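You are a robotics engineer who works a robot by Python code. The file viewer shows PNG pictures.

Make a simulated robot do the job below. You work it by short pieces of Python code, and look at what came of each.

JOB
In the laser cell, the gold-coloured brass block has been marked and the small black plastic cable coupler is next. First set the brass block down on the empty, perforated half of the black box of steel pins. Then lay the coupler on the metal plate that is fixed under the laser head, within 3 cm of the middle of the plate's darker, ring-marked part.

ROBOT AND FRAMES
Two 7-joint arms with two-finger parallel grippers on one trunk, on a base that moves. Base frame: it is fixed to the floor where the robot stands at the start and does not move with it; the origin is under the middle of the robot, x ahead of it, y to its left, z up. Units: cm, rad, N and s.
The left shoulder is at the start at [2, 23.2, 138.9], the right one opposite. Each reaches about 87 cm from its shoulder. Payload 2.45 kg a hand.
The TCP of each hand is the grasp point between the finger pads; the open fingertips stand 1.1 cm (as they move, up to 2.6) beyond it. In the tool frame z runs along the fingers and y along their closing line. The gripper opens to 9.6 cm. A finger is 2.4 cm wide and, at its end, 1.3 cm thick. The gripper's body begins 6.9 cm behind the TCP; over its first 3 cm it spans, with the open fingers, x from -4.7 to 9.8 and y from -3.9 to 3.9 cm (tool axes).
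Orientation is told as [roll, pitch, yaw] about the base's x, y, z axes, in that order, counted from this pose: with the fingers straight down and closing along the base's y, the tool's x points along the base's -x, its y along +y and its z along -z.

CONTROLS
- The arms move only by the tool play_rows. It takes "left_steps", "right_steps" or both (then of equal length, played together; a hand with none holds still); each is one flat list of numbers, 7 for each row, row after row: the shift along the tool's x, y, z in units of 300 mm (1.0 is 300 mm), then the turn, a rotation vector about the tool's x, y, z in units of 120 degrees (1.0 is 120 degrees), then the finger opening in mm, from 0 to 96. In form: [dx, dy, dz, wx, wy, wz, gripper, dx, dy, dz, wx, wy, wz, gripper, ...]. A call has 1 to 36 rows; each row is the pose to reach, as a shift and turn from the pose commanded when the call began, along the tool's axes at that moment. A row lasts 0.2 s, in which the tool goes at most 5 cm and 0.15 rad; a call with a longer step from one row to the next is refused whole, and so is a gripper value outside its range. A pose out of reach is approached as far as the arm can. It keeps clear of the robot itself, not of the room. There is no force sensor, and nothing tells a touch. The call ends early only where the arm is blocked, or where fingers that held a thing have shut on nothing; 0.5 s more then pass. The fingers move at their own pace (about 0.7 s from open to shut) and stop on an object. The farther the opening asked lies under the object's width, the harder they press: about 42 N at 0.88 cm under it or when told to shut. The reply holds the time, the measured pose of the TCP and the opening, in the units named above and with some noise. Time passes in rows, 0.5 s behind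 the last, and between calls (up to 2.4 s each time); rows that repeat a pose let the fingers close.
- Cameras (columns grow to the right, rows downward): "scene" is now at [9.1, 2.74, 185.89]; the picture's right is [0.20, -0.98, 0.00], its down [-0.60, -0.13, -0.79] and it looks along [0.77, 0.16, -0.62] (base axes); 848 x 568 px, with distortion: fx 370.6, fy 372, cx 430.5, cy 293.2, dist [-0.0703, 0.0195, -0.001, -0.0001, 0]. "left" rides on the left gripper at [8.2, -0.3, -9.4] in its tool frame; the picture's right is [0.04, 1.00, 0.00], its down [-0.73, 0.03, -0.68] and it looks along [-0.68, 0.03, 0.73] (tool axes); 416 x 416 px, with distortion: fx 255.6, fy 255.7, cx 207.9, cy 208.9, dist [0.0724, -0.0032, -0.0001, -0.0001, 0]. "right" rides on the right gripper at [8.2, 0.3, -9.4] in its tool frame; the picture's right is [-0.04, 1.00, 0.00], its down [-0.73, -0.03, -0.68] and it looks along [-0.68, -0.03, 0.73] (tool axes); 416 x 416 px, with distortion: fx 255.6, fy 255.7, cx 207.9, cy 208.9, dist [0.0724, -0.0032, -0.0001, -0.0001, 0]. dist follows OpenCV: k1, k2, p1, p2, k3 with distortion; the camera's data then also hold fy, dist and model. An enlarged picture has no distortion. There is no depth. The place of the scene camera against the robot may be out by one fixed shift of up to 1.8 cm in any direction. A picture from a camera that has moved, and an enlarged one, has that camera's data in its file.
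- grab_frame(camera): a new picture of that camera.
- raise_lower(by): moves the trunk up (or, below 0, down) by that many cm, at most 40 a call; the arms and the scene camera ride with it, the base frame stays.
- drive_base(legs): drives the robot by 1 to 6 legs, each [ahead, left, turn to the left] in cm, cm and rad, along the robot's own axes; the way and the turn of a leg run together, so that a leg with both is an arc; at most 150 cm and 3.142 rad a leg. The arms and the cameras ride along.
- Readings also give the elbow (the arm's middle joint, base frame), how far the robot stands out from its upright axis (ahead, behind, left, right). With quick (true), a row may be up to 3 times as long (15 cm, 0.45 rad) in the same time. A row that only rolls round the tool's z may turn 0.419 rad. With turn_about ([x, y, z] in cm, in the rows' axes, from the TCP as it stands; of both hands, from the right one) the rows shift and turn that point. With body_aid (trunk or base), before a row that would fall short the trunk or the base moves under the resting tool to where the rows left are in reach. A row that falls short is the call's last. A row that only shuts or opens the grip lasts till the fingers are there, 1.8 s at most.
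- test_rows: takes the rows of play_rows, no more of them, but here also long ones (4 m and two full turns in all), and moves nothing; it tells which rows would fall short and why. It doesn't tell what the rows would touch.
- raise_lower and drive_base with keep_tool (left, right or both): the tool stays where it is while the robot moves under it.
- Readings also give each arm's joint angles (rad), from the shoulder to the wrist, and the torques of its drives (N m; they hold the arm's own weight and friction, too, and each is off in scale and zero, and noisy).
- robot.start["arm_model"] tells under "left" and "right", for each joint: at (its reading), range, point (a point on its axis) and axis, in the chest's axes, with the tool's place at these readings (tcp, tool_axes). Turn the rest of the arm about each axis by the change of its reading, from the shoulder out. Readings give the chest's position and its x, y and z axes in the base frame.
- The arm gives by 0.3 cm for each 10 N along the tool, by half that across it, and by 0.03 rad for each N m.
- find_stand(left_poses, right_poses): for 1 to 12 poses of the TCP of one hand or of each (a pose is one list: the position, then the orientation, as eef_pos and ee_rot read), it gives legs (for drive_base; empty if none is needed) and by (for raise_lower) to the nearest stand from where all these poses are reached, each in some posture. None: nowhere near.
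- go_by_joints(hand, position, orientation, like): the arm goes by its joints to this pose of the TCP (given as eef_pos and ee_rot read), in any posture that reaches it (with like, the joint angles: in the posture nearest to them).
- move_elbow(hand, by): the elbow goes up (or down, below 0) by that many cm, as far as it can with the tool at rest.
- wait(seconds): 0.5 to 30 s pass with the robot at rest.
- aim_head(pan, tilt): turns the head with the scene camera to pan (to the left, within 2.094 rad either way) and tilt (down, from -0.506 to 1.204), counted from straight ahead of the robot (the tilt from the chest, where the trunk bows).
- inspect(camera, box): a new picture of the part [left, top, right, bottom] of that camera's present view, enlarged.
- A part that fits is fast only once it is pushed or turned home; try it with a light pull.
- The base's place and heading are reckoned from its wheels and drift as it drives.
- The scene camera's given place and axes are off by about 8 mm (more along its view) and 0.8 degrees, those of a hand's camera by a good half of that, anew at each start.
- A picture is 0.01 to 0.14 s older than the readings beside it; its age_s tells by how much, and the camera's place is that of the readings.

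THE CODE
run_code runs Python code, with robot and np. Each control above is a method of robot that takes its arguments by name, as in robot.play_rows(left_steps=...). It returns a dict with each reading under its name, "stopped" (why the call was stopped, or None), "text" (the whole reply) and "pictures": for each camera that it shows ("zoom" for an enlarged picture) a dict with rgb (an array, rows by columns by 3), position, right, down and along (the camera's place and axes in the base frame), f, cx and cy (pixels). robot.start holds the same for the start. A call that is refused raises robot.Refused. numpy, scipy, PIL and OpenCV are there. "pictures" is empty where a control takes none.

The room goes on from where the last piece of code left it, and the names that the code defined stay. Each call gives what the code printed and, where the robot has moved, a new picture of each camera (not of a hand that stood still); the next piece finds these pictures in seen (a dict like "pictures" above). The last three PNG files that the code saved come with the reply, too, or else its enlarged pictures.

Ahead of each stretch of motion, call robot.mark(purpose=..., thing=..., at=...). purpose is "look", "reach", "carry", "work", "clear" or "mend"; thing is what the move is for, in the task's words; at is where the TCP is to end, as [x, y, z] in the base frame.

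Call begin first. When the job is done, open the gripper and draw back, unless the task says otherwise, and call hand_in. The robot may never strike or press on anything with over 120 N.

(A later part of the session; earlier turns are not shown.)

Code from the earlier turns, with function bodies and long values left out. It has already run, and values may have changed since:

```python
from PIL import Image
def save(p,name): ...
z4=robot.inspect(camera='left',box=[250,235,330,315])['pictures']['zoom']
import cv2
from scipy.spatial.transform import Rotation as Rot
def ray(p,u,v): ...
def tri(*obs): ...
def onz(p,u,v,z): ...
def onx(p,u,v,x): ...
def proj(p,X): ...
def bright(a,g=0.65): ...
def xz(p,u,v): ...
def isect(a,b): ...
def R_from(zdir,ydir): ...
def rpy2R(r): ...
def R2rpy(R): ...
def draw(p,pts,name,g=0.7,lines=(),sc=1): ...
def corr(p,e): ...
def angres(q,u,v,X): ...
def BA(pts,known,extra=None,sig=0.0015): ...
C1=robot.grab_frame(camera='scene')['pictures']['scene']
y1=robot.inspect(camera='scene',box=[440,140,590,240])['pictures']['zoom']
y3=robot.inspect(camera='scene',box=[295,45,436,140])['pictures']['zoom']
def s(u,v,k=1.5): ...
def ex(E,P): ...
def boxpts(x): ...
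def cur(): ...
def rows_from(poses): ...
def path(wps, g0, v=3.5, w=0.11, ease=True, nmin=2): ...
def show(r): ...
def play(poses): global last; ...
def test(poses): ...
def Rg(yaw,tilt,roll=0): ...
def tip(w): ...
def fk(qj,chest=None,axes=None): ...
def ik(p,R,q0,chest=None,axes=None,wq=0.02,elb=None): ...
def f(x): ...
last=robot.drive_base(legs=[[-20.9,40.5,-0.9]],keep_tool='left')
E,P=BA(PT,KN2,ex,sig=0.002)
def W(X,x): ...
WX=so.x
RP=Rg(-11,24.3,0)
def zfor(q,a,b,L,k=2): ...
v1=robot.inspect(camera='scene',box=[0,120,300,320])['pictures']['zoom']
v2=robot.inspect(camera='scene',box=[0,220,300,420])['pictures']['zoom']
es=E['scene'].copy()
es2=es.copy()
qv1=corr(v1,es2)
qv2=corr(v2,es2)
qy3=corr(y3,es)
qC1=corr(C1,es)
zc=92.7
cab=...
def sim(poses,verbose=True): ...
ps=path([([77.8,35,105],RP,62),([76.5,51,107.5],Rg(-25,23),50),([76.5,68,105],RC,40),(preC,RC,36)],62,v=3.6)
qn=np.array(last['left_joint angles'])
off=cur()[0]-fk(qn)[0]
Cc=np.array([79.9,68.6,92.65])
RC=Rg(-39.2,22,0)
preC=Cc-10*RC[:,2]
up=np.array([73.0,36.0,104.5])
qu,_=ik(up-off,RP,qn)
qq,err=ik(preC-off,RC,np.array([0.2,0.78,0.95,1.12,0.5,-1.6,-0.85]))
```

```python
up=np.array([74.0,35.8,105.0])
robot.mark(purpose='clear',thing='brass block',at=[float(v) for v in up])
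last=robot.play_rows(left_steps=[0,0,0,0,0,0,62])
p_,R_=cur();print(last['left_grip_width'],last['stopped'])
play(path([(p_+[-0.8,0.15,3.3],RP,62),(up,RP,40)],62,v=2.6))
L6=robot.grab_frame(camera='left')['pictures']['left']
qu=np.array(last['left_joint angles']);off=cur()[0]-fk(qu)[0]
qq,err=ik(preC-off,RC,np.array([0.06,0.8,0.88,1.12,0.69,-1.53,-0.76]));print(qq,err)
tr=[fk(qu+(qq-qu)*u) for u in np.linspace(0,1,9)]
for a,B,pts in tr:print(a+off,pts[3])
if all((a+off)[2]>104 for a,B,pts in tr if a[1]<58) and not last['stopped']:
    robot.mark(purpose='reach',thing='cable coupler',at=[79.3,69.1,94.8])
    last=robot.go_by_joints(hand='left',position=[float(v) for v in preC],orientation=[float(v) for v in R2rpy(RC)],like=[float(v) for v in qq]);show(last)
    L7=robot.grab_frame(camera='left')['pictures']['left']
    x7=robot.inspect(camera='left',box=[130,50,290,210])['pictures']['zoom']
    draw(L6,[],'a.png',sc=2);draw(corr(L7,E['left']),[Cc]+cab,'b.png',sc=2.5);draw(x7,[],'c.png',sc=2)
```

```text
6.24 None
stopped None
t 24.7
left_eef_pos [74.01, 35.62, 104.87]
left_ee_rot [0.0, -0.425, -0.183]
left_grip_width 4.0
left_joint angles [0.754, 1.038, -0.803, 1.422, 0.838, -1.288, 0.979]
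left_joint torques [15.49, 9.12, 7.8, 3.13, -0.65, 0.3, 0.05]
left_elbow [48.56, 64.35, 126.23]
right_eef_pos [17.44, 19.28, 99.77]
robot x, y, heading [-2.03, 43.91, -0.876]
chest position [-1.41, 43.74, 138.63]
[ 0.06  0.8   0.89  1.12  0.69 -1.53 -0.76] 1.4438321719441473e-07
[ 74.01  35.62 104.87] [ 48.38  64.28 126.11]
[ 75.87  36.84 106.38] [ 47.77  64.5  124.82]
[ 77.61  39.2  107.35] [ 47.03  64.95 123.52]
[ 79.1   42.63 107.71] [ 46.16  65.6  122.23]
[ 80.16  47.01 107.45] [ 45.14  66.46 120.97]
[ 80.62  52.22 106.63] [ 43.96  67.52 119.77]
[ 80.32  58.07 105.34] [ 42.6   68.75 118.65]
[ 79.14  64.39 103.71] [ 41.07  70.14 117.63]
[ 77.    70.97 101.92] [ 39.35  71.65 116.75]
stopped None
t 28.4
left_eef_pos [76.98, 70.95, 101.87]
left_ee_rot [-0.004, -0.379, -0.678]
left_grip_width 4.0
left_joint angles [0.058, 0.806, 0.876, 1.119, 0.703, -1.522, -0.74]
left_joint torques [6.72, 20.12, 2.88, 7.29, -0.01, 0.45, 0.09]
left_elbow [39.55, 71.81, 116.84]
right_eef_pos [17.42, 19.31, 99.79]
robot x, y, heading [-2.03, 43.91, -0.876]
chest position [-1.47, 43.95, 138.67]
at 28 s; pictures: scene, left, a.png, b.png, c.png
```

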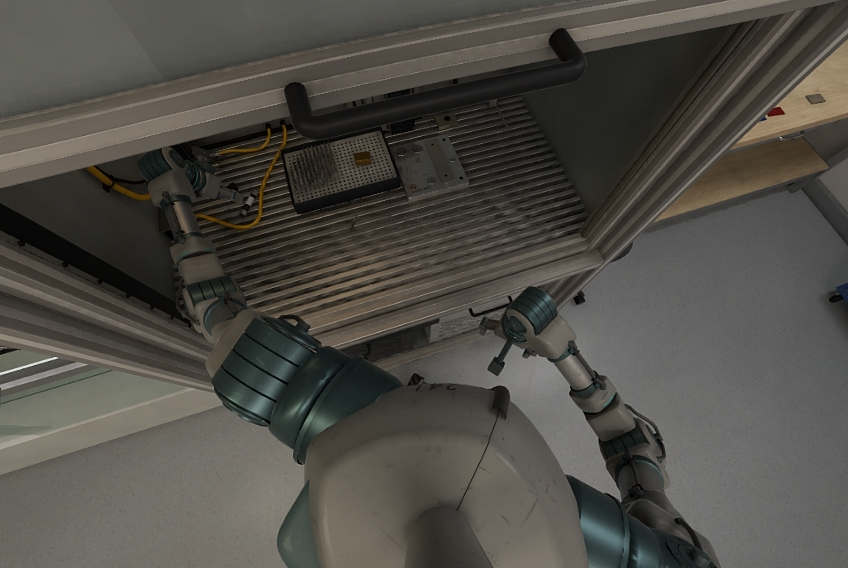

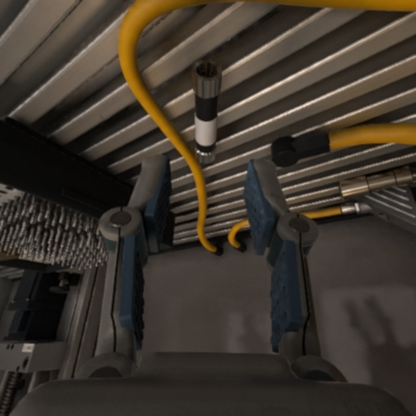

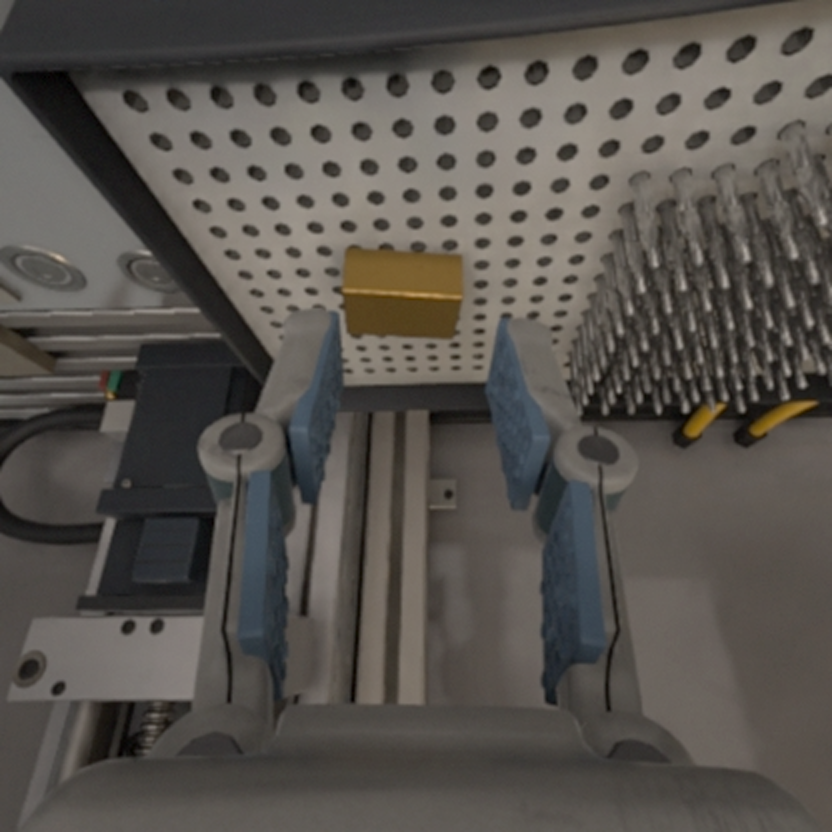

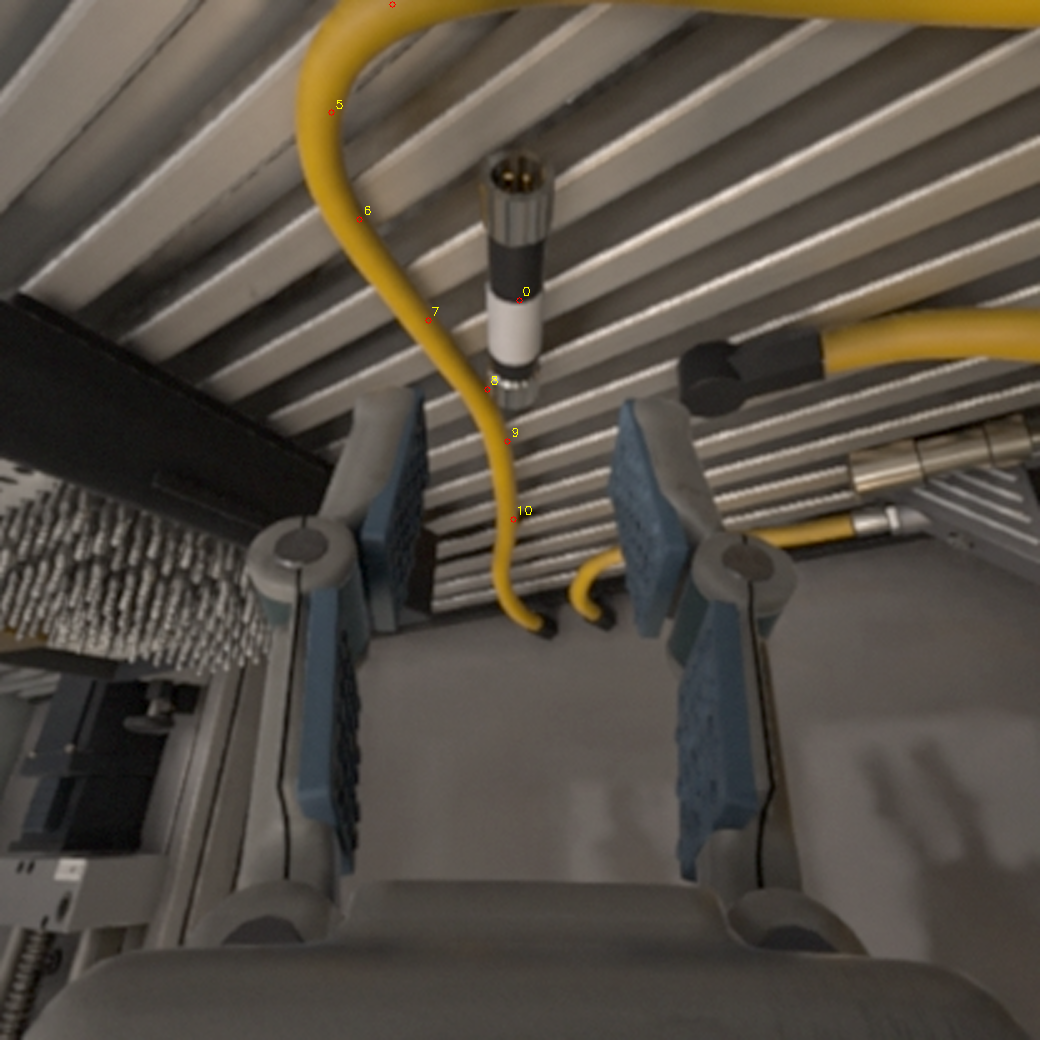

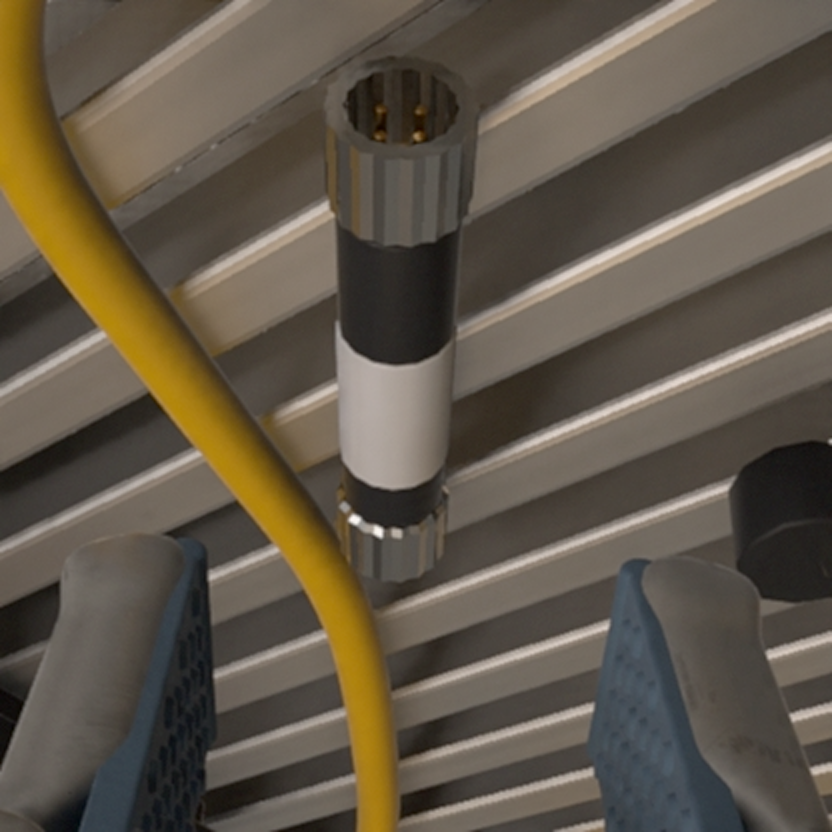

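```python
def Wc(q,x):
    q=dict(q);Rz=Rot.from_euler('z',x[2]).as_matrix();q['position']=W(q['position'],x)
    for k in ('right','down','along'):q[k]=Rz@q[k]
    return q
q7=corr(x7,E['left']);Q7=corr(L7,E['left'])
print(tri((q7,*s(402,108,2)),(Wc(qy3,WX),*s(551,640))),tri((q7,*s(402,108,2)),(Wc(corr(z4,E['left']),WX),240,147)))
# orthophotos of the slats
def ortho(q,z,x0,x1,y0,y1,res=0.05,yaw=0):
    xs=np.arange(x1,x0,-res);ys=np.arange(y1,y0,-res);X,Y=np.meshgrid(xs,ys,indexing='ij')
    X=X+(Y-(y0+y1)/2)*yaw
    Pw=np.stack([X,Y,np.full_like(X,z)],-1).reshape(-1,3)-q['position']
    c=np.stack([Pw@q['right'],Pw@q['down'],Pw@q['along']],-1)
    K=np.array([[q['f'],0,q['cx']],[0,q.get('fy',q['f']),q['cy']],[0,0,1.]])
    uv=cv2.projectPoints(c,np.zeros(3),np.zeros(3),K,np.array(q.get('dist',np.zeros(5)),float))[0].reshape(X.shape+(2,)).astype(np.float32)
    return cv2.remap(np.asarray(q['rgb']),uv[...,0],uv[...,1],cv2.INTER_LINEAR)
a=ortho(Q7,91.8,70,100,58,80,yaw=0.04);b=ortho(Wc(qy3,WX),91.8,70,100,58,80,yaw=0.04)
Image.fromarray(bright(np.hstack([a,b]))).resize((1760,1200)).save('a.png')
for z in (92.4,92.7,93.0):
    A=onz(q7,*s(402,108,2),z);Bq=onz(q7,*s(391,581,2),z+0.9)
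    print(z,A,Bq,np.linalg.norm((A-Bq)[:2]),np.degrees(np.arctan2(*(Bq-A)[[1,0]])),'ring d',np.linalg.norm(onz(q7,*s(326,106,2),z)-onz(q7,*s(478,110,2),z)),'body d',np.linalg.norm(onz(q7,*s(337,322,2),z)-onz(q7,*s(455,326,2),z)))
```

```text
(array([76.54, 71.05, 92.93]), [0.02, 0.02]) (array([76.58, 71.03, 92.77]), [0.08, 0.08])
92.4 [76.88 70.8  92.4 ] [83.5  65.74 93.3 ] 8.339473029330492 -37.39779341576253 ring d 1.8313556599384375 body d 1.691243068543251
92.7 [76.7  70.94 92.7 ] [83.17 65.99 93.6 ] 8.1440218081356 -37.39664204367537 ring d 1.7940172589343644 body d 1.6567613382764388
93.0 [76.53 71.07 93.  ] [82.85 66.25 93.9 ] 7.94857059039115 -37.39543404830584 ring d 1.7566788579302939 body d 1.6222796080096091
at 28 s; pictures: a.png
```

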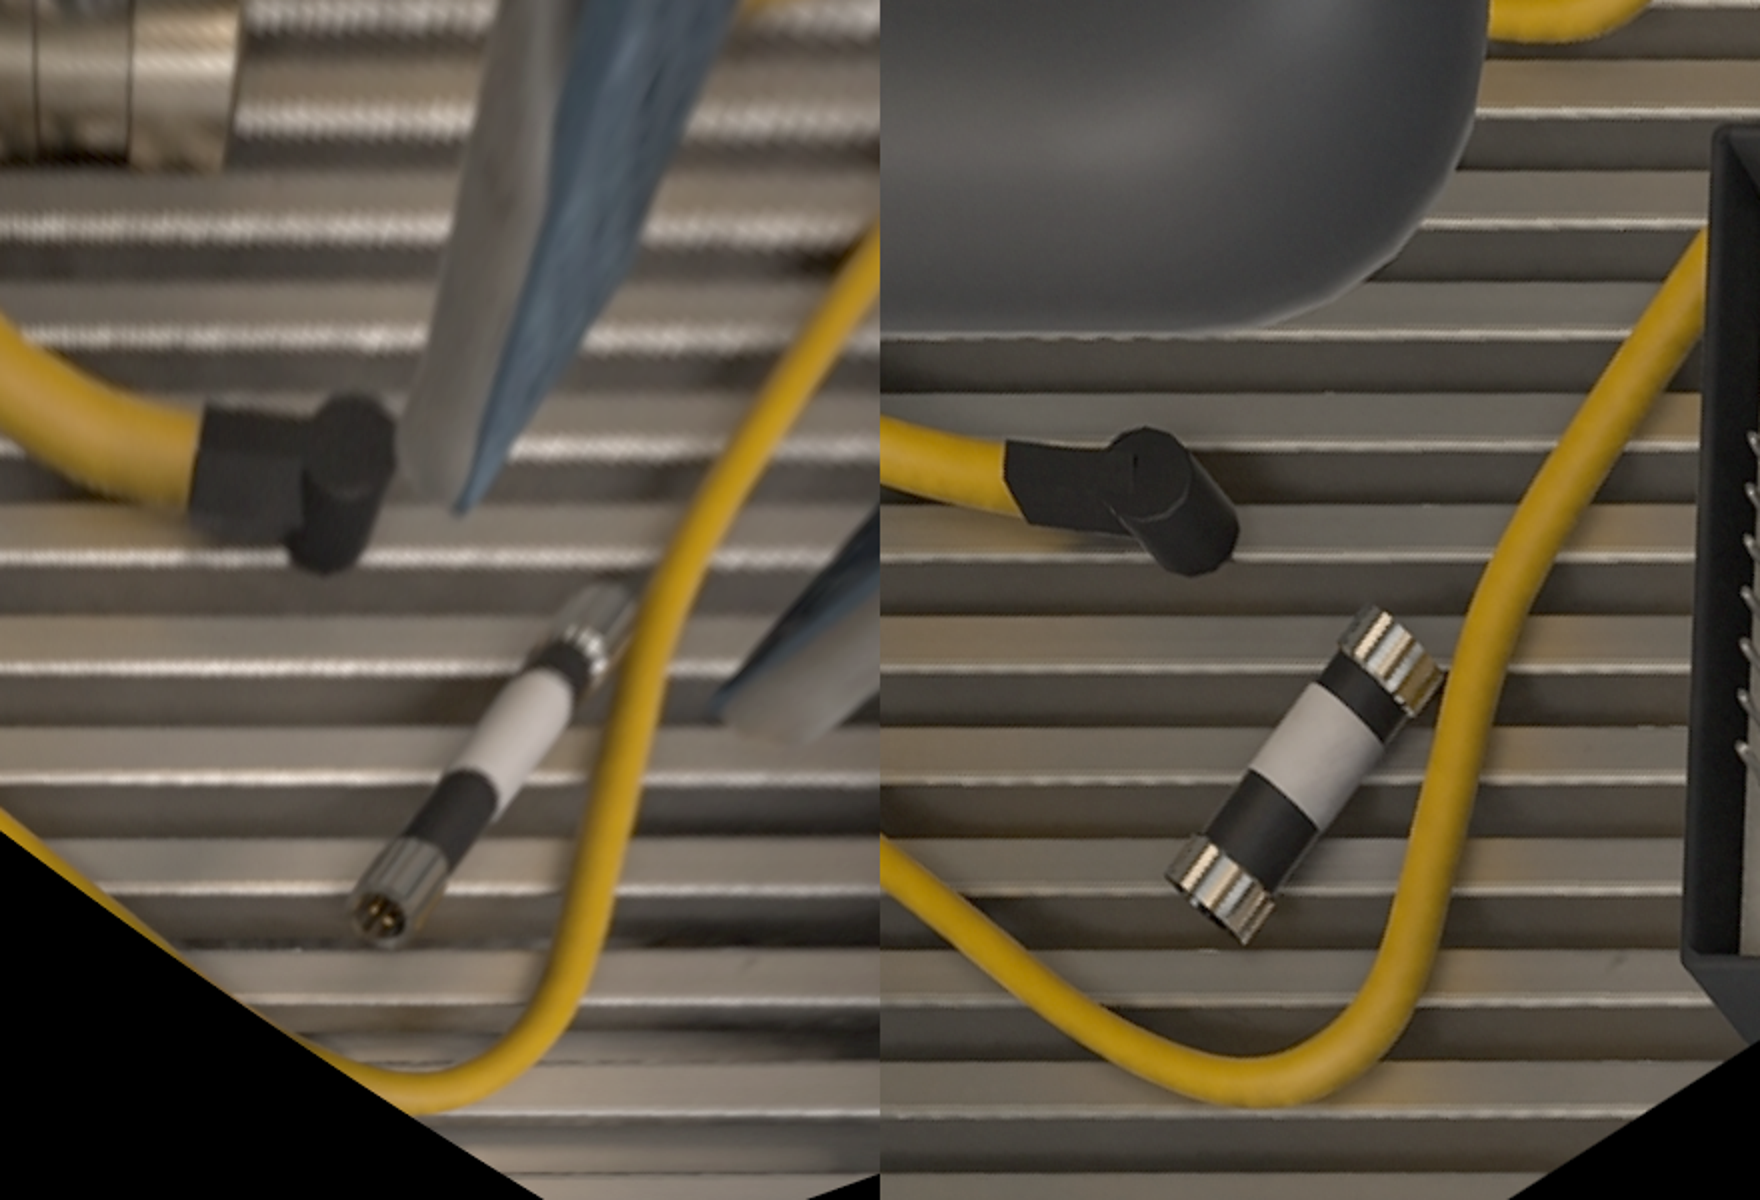

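```python
Cc=np.array([79.88,68.5,92.75]);yawC=-37.6;RC=Rg(yawC,22,0)
ax=np.array([np.cos(np.radians(yawC)),np.sin(np.radians(yawC)),0]);lat=np.cross([0,0,1],ax)
for uv in [(120,232),(200,345),(270,440),(335,535)]:
    X=onz(q7,*s(*uv,2),92.3)-Cc;print('cable edge along/lat',round(X@ax,2),round(X@lat,2))
# where the camera model puts the middle between the pads
p_,R_=cur()
for uv in [(200,543),(628,562)]:
    o,d=ray(q7,*s(*uv,2));o=R_.T@(o-p_);d=R_.T@d;print('pad tip in tool',o+d*(tip(4.0)-o[2])/d[2])
GC=Cc-0.95*ax;GC[2]=94.95;print(GC)
ps=path([(GC-3*RC[:,2],RC,29),(GC,RC,28)],40,v=1.8);sim(ps);test(ps)
```

```text
cable edge along/lat -1.73 -3.75
cable edge along/lat 0.25 -2.9
cable edge along/lat 2.23 -1.99
cable edge along/lat 4.63 -1.0
pad tip in tool [ 1.22 -1.97  2.45]
pad tip in tool [1.22 2.19 2.45]
[79.13 69.08 94.95]
0 [ 77.23  70.7  101.04] q [ 0.07  0.8   0.86  1.09  0.7  -1.5  -0.74] elb [ 39.47  71.62 116.79] wr [ 70.82  75.58 120.59] 0.0
1 [77.59 70.34 99.83] q [ 0.09  0.8   0.84  1.05  0.69 -1.46 -0.75] elb [ 39.66  71.15 116.69] wr [ 71.12  75.18 119.36] 0.0
2 [78.02 69.95 98.42] q [ 0.12  0.79  0.82  1.01  0.67 -1.42 -0.76] elb [ 39.95  70.58 116.64] wr [ 71.48  74.75 117.94] 0.0
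3 [78.46 69.58 97.01] q [ 0.15  0.79  0.79  0.95  0.67 -1.37 -0.77] elb [ 40.35  69.98 116.71] wr [ 71.88  74.35 116.52] 0.0
4 [78.86 69.28 95.79] q [ 0.18  0.79  0.77  0.89  0.66 -1.33 -0.79] elb [ 40.82  69.44 116.91] wr [ 72.27  74.05 115.3 ] 0.0
5 [79.13 69.08 94.95] q [ 0.2   0.79  0.76  0.84  0.65 -1.31 -0.81] elb [ 41.19  69.04 117.1 ] wr [ 72.54  73.85 114.47] 0.0
every row is in reach
at 28 s; pictures: scene
```

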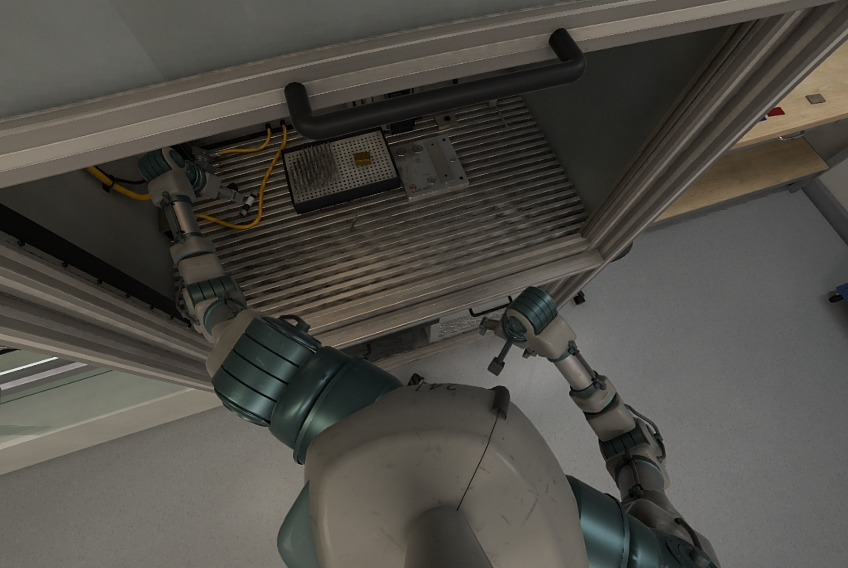

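```python
GC=GC-0.1*lat
robot.mark(purpose='reach',thing='cable coupler',at=[float(v) for v in GC])
ps=path([(GC-3*RC[:,2],RC,28),(GC,RC,28)],40,v=1.8)
ps=[(p,R,28) for p,R,g in ps]
play(ps)
L8=robot.grab_frame(camera='left')['pictures']['left'];x8=robot.inspect(camera='left',box=[130,70,290,230])['pictures']['zoom']
draw(corr(x8,E['left']),[Cc,Cc-4.07*ax,Cc+4.07*ax+[0,0,.9]],'a.png',sc=2)
```

```text
stopped None
t 30.1
left_eef_pos [79.12, 69.16, 94.95]
left_ee_rot [0.006, -0.388, -0.666]
left_grip_width 2.8
left_joint angles [0.188, 0.792, 0.756, 0.852, 0.665, -1.3, -0.813]
left_joint torques [8.33, 19.68, 2.03, 7.48, -0.02, 0.48, 0.08]
left_elbow [40.93, 69.02, 116.82]
right_eef_pos [17.42, 19.31, 99.79]
robot x, y, heading [-2.03, 43.9, -0.876]
chest position [-1.46, 43.93, 138.67]
at 30 s; pictures: scene, left, a.png
```

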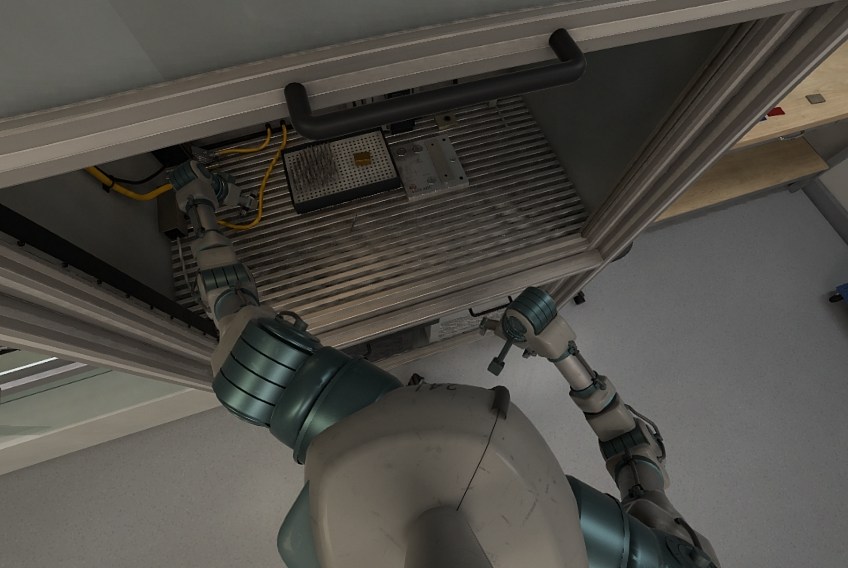

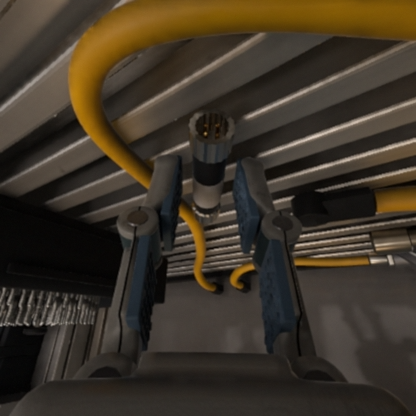

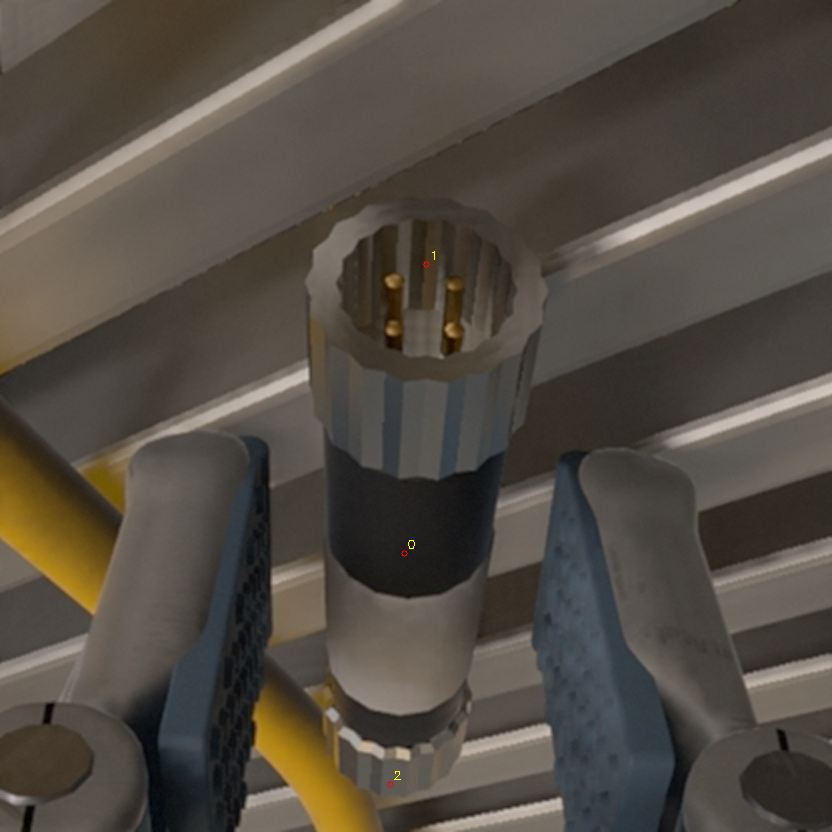

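```python
last=robot.play_rows(left_steps=[0,0,0,0,0,0,9]);show(last)
pgc,Rgc=cur()
x9=robot.inspect(camera='left',box=[130,70,290,230])['pictures']['zoom'];draw(x9,[],'a.png',sc=2)
qa=corr(y1,E['scene']);zp=94.33
dk=[onz(qa,*s(*uv),zp) for uv in [(196,527),(460,150)]]+[onz(qa,*s(*uv),94.63) for uv in [(497,626),(714,291)]]
rings=[onz(qa,*s(*uv),zp) for uv in [(300,489),(498,232),(617,301),(458,552)]]
print(np.array(dk),np.mean(dk,0),np.mean(rings,0))
mid=W(np.r_[np.mean(dk,0)[:2],zp],WX);print('mid',mid)
tgC=mid+[-0.3,0,0]-0.95*ax;tgC[2]=pgc[2]+(94.3-91.83);print(tgC)
ps=path([(pgc+[-0.6,0,4.5],RC,9),([74,57,105],RC,9),([70.5,34,103.8],RC,9),(tgC+[-0.8,0.8,3.6],RC,9),(tgC+[0,0,0.8],RC,9)],9,v=3.4)
sim(ps);test(ps+[(tgC,RC,9)])
```

```text
stopped None
t 30.6
left_eef_pos [79.12, 69.14, 95.0]
left_ee_rot [0.004, -0.386, -0.666]
left_grip_width 1.71
left_joint angles [0.188, 0.794, 0.754, 0.852, 0.665, -1.302, -0.812]
left_joint torques [8.34, 19.52, 2.36, 7.67, 0.04, 0.46, 0.03]
left_elbow [40.93, 69.02, 116.82]
right_eef_pos [17.42, 19.31, 99.79]
robot x, y, heading [-2.03, 43.9, -0.876]
chest position [-1.45, 43.93, 138.67]
[[64.67 25.07 94.33]
 [83.43 24.22 94.33]
 [65.97 14.59 94.63]
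 [82.04 13.86 94.63]] [74.03 19.44 94.48] [74.25 19.47 94.33]
mid [74.02 20.38 94.24]
[72.97 20.96 97.47]
0 [78.97 69.14 96.69] q [ 0.17  0.8   0.77  0.91  0.67 -1.35 -0.78] elb [ 40.79  69.64 116.98] wr [ 72.33  73.87 116.19] 0.0
1 [78.73 69.14 98.55] q [ 0.15  0.8   0.79  0.98  0.67 -1.41 -0.74] elb [ 40.51  70.1  116.94] wr [ 72.1   73.87 118.05] 0.0
2 [ 78.35  69.06 100.01] q [ 0.13  0.8   0.8   1.05  0.67 -1.45 -0.72] elb [ 40.2   70.46 116.82] wr [ 71.73  73.78 119.52] 0.0
3 [ 77.71  68.05 101.38] q [ 0.11  0.78  0.81  1.14  0.67 -1.5  -0.67] elb [ 39.68  70.5  116.31] wr [ 71.09  72.78 120.89] 0.0
4 [ 76.8   65.95 102.74] q [ 0.1   0.75  0.8   1.25  0.66 -1.56 -0.6 ] elb [ 39.08  70.12 115.51] wr [ 70.18  70.67 122.25] 0.0
5 [ 75.74  62.99 103.93] q [ 0.11  0.72  0.77  1.36  0.64 -1.61 -0.52] elb [ 38.57  69.3  114.62] wr [ 69.12  67.71 123.43] 0.0
6 [ 74.69  59.63 104.75] q [ 0.12  0.68  0.73  1.45  0.61 -1.65 -0.44] elb [ 38.25  68.14 113.81] wr [ 68.07  64.35 124.26] 0.0
7 [ 73.89  56.53 105.  ] q [ 0.15  0.65  0.67  1.51  0.58 -1.67 -0.38] elb [ 38.07  66.88 113.16] wr [ 67.27  61.25 124.51] 0.0
8 [ 73.22  53.55 104.96] q [ 0.18  0.61  0.62  1.55  0.55 -1.68 -0.33] elb [ 37.97  65.53 112.61] wr [ 66.6   58.27 124.47] 0.0
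9 [ 72.54  50.41 104.87] q [ 0.21  0.58  0.56  1.57  0.51 -1.69 -0.27] elb [ 37.91  64.01 112.14] wr [ 65.92  55.13 124.38] 0.0
10 [ 71.9   47.16 104.73] q [ 0.25  0.55  0.5   1.59  0.47 -1.69 -0.22] elb [ 37.91  62.31 111.78] wr [ 65.28  51.88 124.24] 0.0
11 [ 71.34  43.86 104.55] q [ 0.29  0.51  0.43  1.59  0.43 -1.69 -0.18] elb [ 37.97  60.47 111.55] wr [ 64.72  48.58 124.06] 0.0
12 [ 70.9   40.59 104.34] q [ 0.34  0.48  0.37  1.57  0.39 -1.68 -0.14] elb [ 38.09  58.52 111.49] wr [ 64.28  45.31 123.84] 0.0
13 [ 70.62  37.41 104.09] q [ 0.39  0.45  0.31  1.54  0.34 -1.67 -0.1 ] elb [ 38.25  56.51 111.61] wr [ 64.    42.13 123.6 ] 0.0
14 [ 70.5   34.37 103.83] q [ 0.44  0.41  0.26  1.5   0.3  -1.65 -0.07] elb [ 38.48  54.5  111.93] wr [ 63.88  39.09 123.34] 0.0
15 [ 70.6   31.26 103.53] q [ 0.5   0.38  0.21  1.43  0.27 -1.62 -0.05] elb [ 38.8   52.35 112.51] wr [ 63.98  35.98 123.04] 0.0
16 [ 70.89  28.04 103.12] q [ 0.57  0.35  0.16  1.33  0.23 -1.58 -0.03] elb [ 39.19  50.05 113.4 ] wr [ 64.27  32.76 122.62] 0.0
17 [ 71.29  25.22 102.57] q [ 0.64  0.32  0.12  1.23  0.2  -1.52 -0.01] elb [ 39.58  47.97 114.45] wr [ 64.67  29.94 122.08] 0.0
18 [ 71.72  23.12 101.92] q [ 0.69  0.3   0.1   1.13  0.17 -1.47 -0.01] elb [ 39.92  46.37 115.46] wr [ 65.1   27.84 121.42] 0.0
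19 [ 72.11  21.87 101.18] q [ 0.73  0.29  0.08  1.05  0.16 -1.42 -0.  ] elb [ 40.18  45.36 116.23] wr [ 65.49  26.59 120.68] 0.0
20 [72.53 21.26 99.89] q [ 0.75  0.28  0.08  0.97  0.15 -1.37 -0.01] elb [ 40.37  44.79 116.74] wr [ 65.91  25.98 119.4 ] 0.0
21 [72.97 20.96 98.27] q [ 0.77  0.28  0.07  0.89  0.15 -1.3  -0.02] elb [ 40.57  44.35 117.21] wr [ 66.34  25.68 117.78] 0.0
every row is in reach
at 31 s; pictures: scene, left, a.png
```

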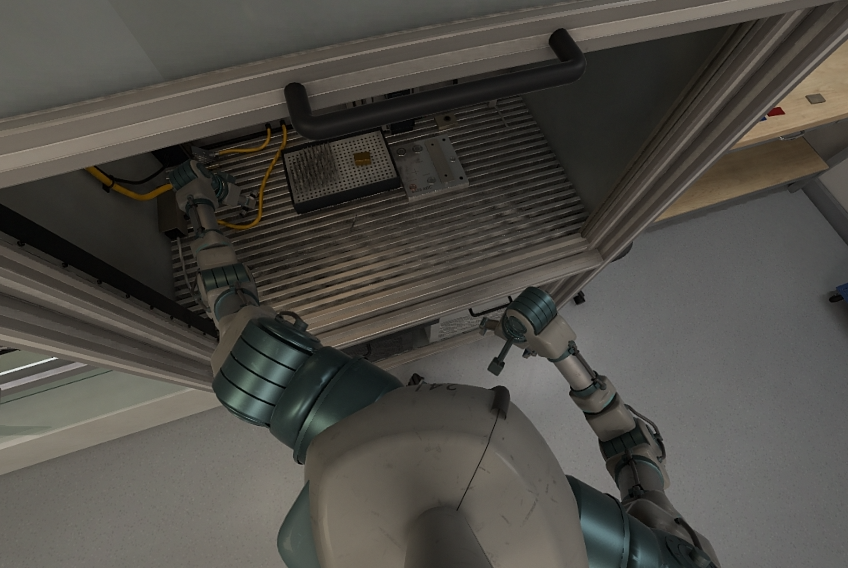

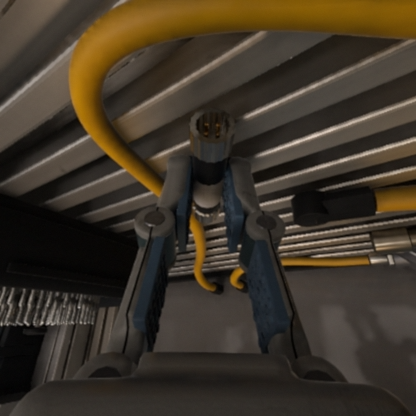

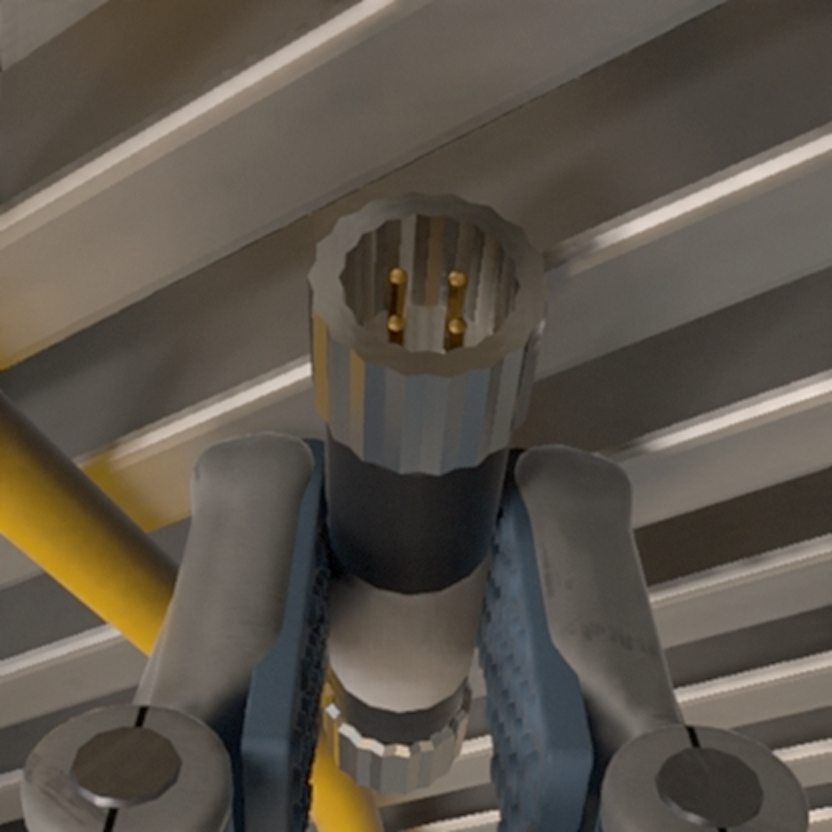

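```python
robot.mark(purpose='carry',thing='cable coupler',at=[float(v) for v in tgC])
play(ps)
L10=robot.grab_frame(camera='left')['pictures']['left'];x10=robot.inspect(camera='left',box=[130,70,290,230])['pictures']['zoom']
draw(corr(L10,E['left']),[W(P[k],WX) for k in ['copper','cross','hole','holeB','holeBR','holeFR','stripFL']]+[mid],'a.png',sc=3);draw(x10,[],'b.png',sc=2)
```

```text
stopped None
t 35.5
left_eef_pos [73.1, 20.76, 98.28]
left_ee_rot [-0.003, -0.389, -0.654]
left_grip_width 1.71
left_joint angles [0.771, 0.288, 0.054, 0.88, 0.173, -1.288, -0.009]
left_joint torques [19.47, 3.95, 1.16, 8.32, -0.3, 0.51, 0.09]
left_elbow [40.84, 44.29, 117.12]
right_eef_pos [17.44, 19.3, 99.78]
robot x, y, heading [-2.03, 43.9, -0.876]
chest position [-1.39, 43.55, 138.63]
at 35 s; pictures: scene, left, a.png, b.png
```

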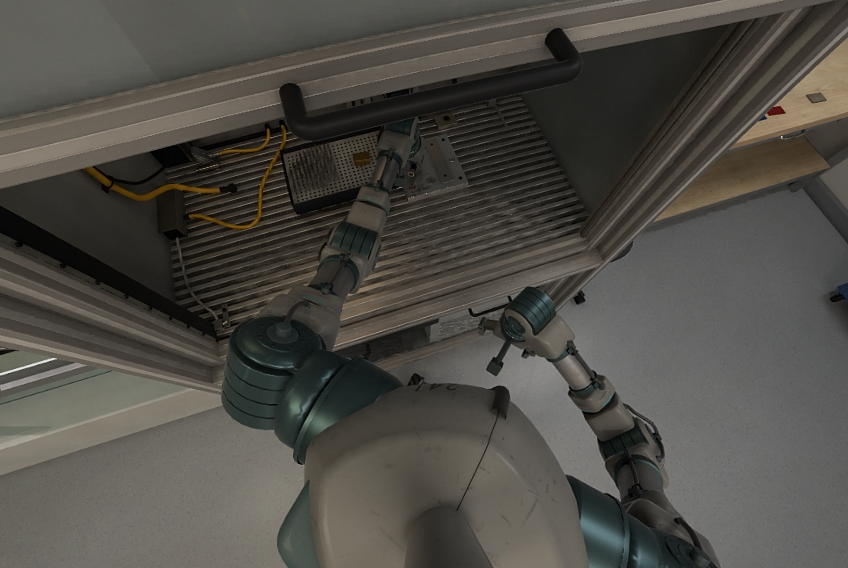

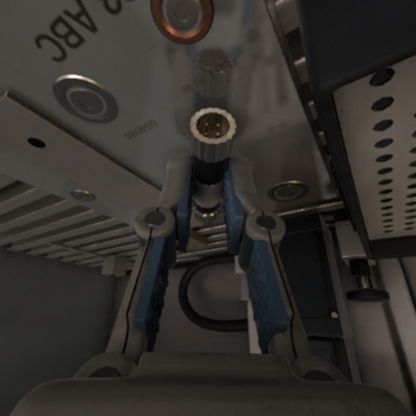

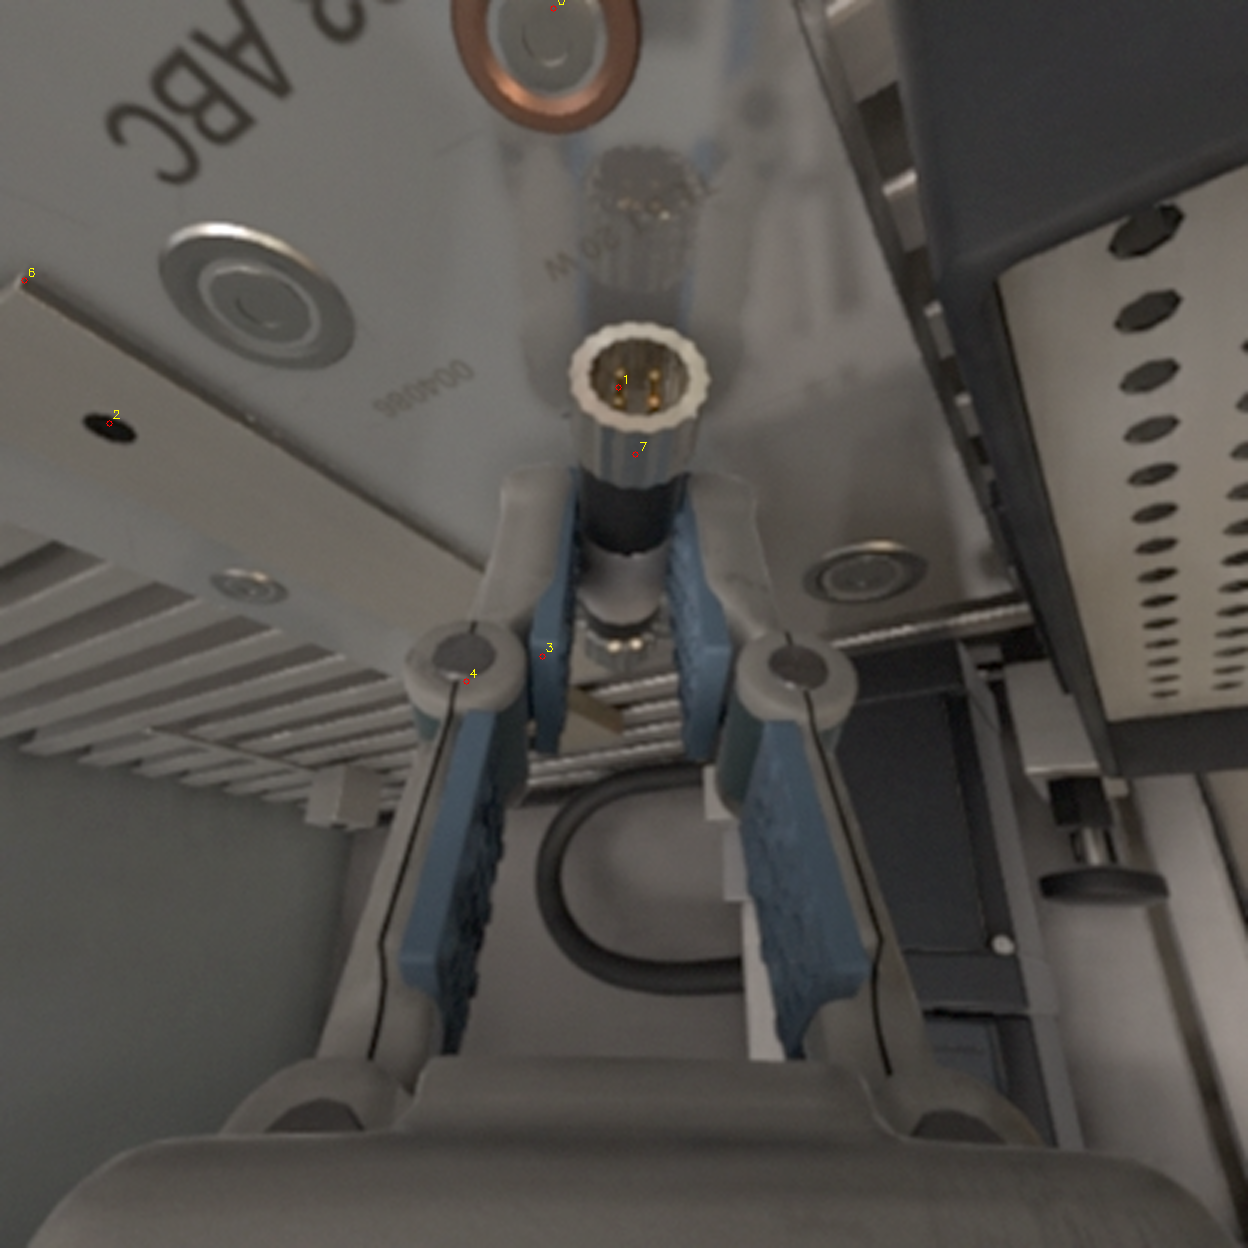

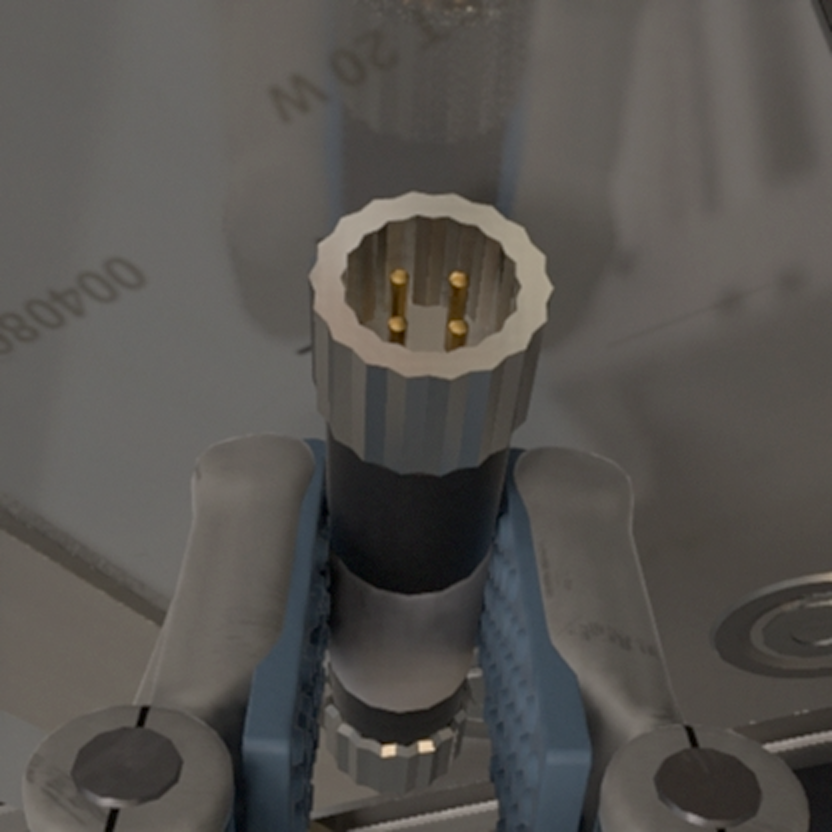

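```python
Q=corr(L10,E['left']);q10=corr(x10,E['left'])
o,dl=ray(q10,*s(310,279,2));o,dr=ray(q10,*s(553,288,2));dist=1.8/np.linalg.norm(dl-dr);cen=o+(dl+dr)/2*dist;print(cen)
h=np.linalg.norm((cen-o)[:2])
def zz(u,v):
    o,d=ray(Q,*s(u,v,3));return o[2]+d[2]*h/np.linalg.norm(d[:2])
zt,zb,zm=zz(637,432),zz(642,322),zz(644,146);print(zt,zb,zm,'plate',(zt+zm)/2,'gap',zb-(zt+zm)/2)
```

```text
[70.65 22.74 96.24]
97.11948800562934 95.3016747401366 91.81181635997969 plate 94.46565218280452 gap 0.8360225573320861
at 35 s; pictures: none, as the robot has not moved
```

```python
p_,R_=cur()
play([(p_+[0,0,-0.55],R_,9),(p_+[0,0,-0.85],R_,9)])
x11=robot.inspect(camera='left',box=[130,50,290,210])['pictures']['zoom'];draw(x11,[],'a.png',sc=2)
```

```text
stopped None
t 36.9
left_eef_pos [73.26, 20.78, 97.36]
left_ee_rot [-0.003, -0.387, -0.654]
left_grip_width 1.71
left_joint angles [0.773, 0.286, 0.054, 0.852, 0.173, -1.262, -0.012]
left_joint torques [19.76, 4.41, 1.07, 8.68, -0.24, 0.67, 0.06]
left_elbow [40.93, 44.52, 117.43]
right_eef_pos [17.42, 19.3, 99.78]
robot x, y, heading [-2.03, 43.9, -0.876]
chest position [-1.41, 43.55, 138.63]
at 37 s; pictures: scene, left, a.png
```

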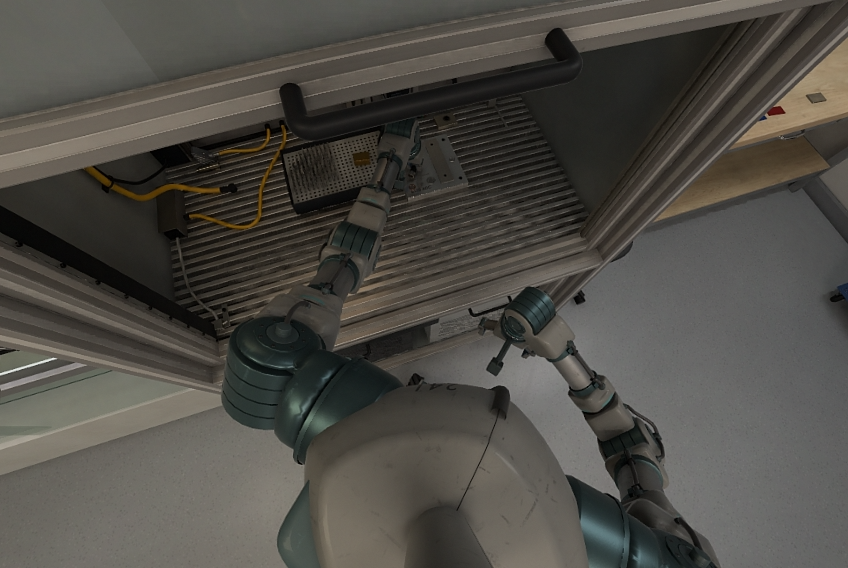

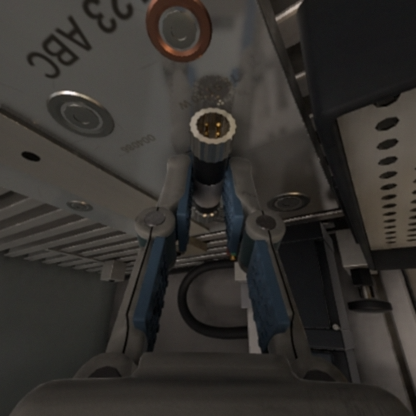

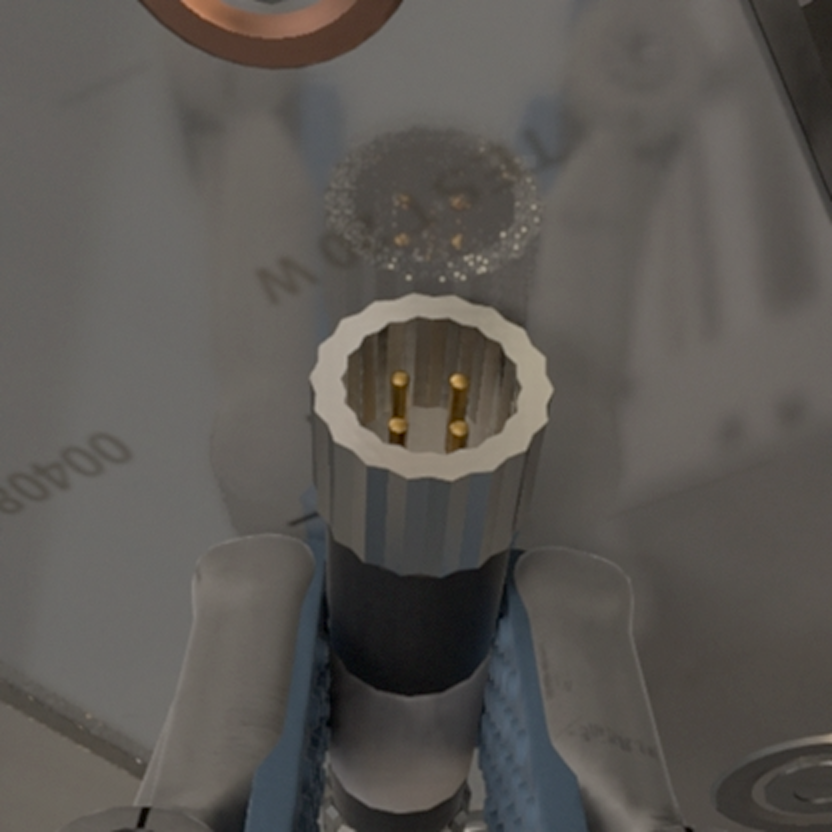

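```python
robot.mark(purpose='clear',thing='cable coupler',at=[55.0,36.0,112.0])
last=robot.play_rows(left_steps=[0,0,0,0,0,0,20, 0,0,0,0,0,0,34]);show(last)
x12=robot.inspect(camera='left',box=[130,50,290,210])['pictures']['zoom'];draw(x12,[],'a.png',sc=2)
```

```text
stopped None
t 37.9
left_eef_pos [73.28, 20.82, 97.4]
left_ee_rot [-0.004, -0.384, -0.652]
left_grip_width 3.35
left_joint angles [0.775, 0.288, 0.056, 0.848, 0.175, -1.264, -0.014]
left_joint torques [19.87, 4.33, 0.61, 8.48, -0.3, 0.53, 0.07]
left_elbow [41.08, 44.57, 117.31]
right_eef_pos [17.42, 19.3, 99.78]
robot x, y, heading [-2.03, 43.9, -0.876]
chest position [-1.41, 43.56, 138.63]
at 38 s; pictures: scene, left, a.png
```

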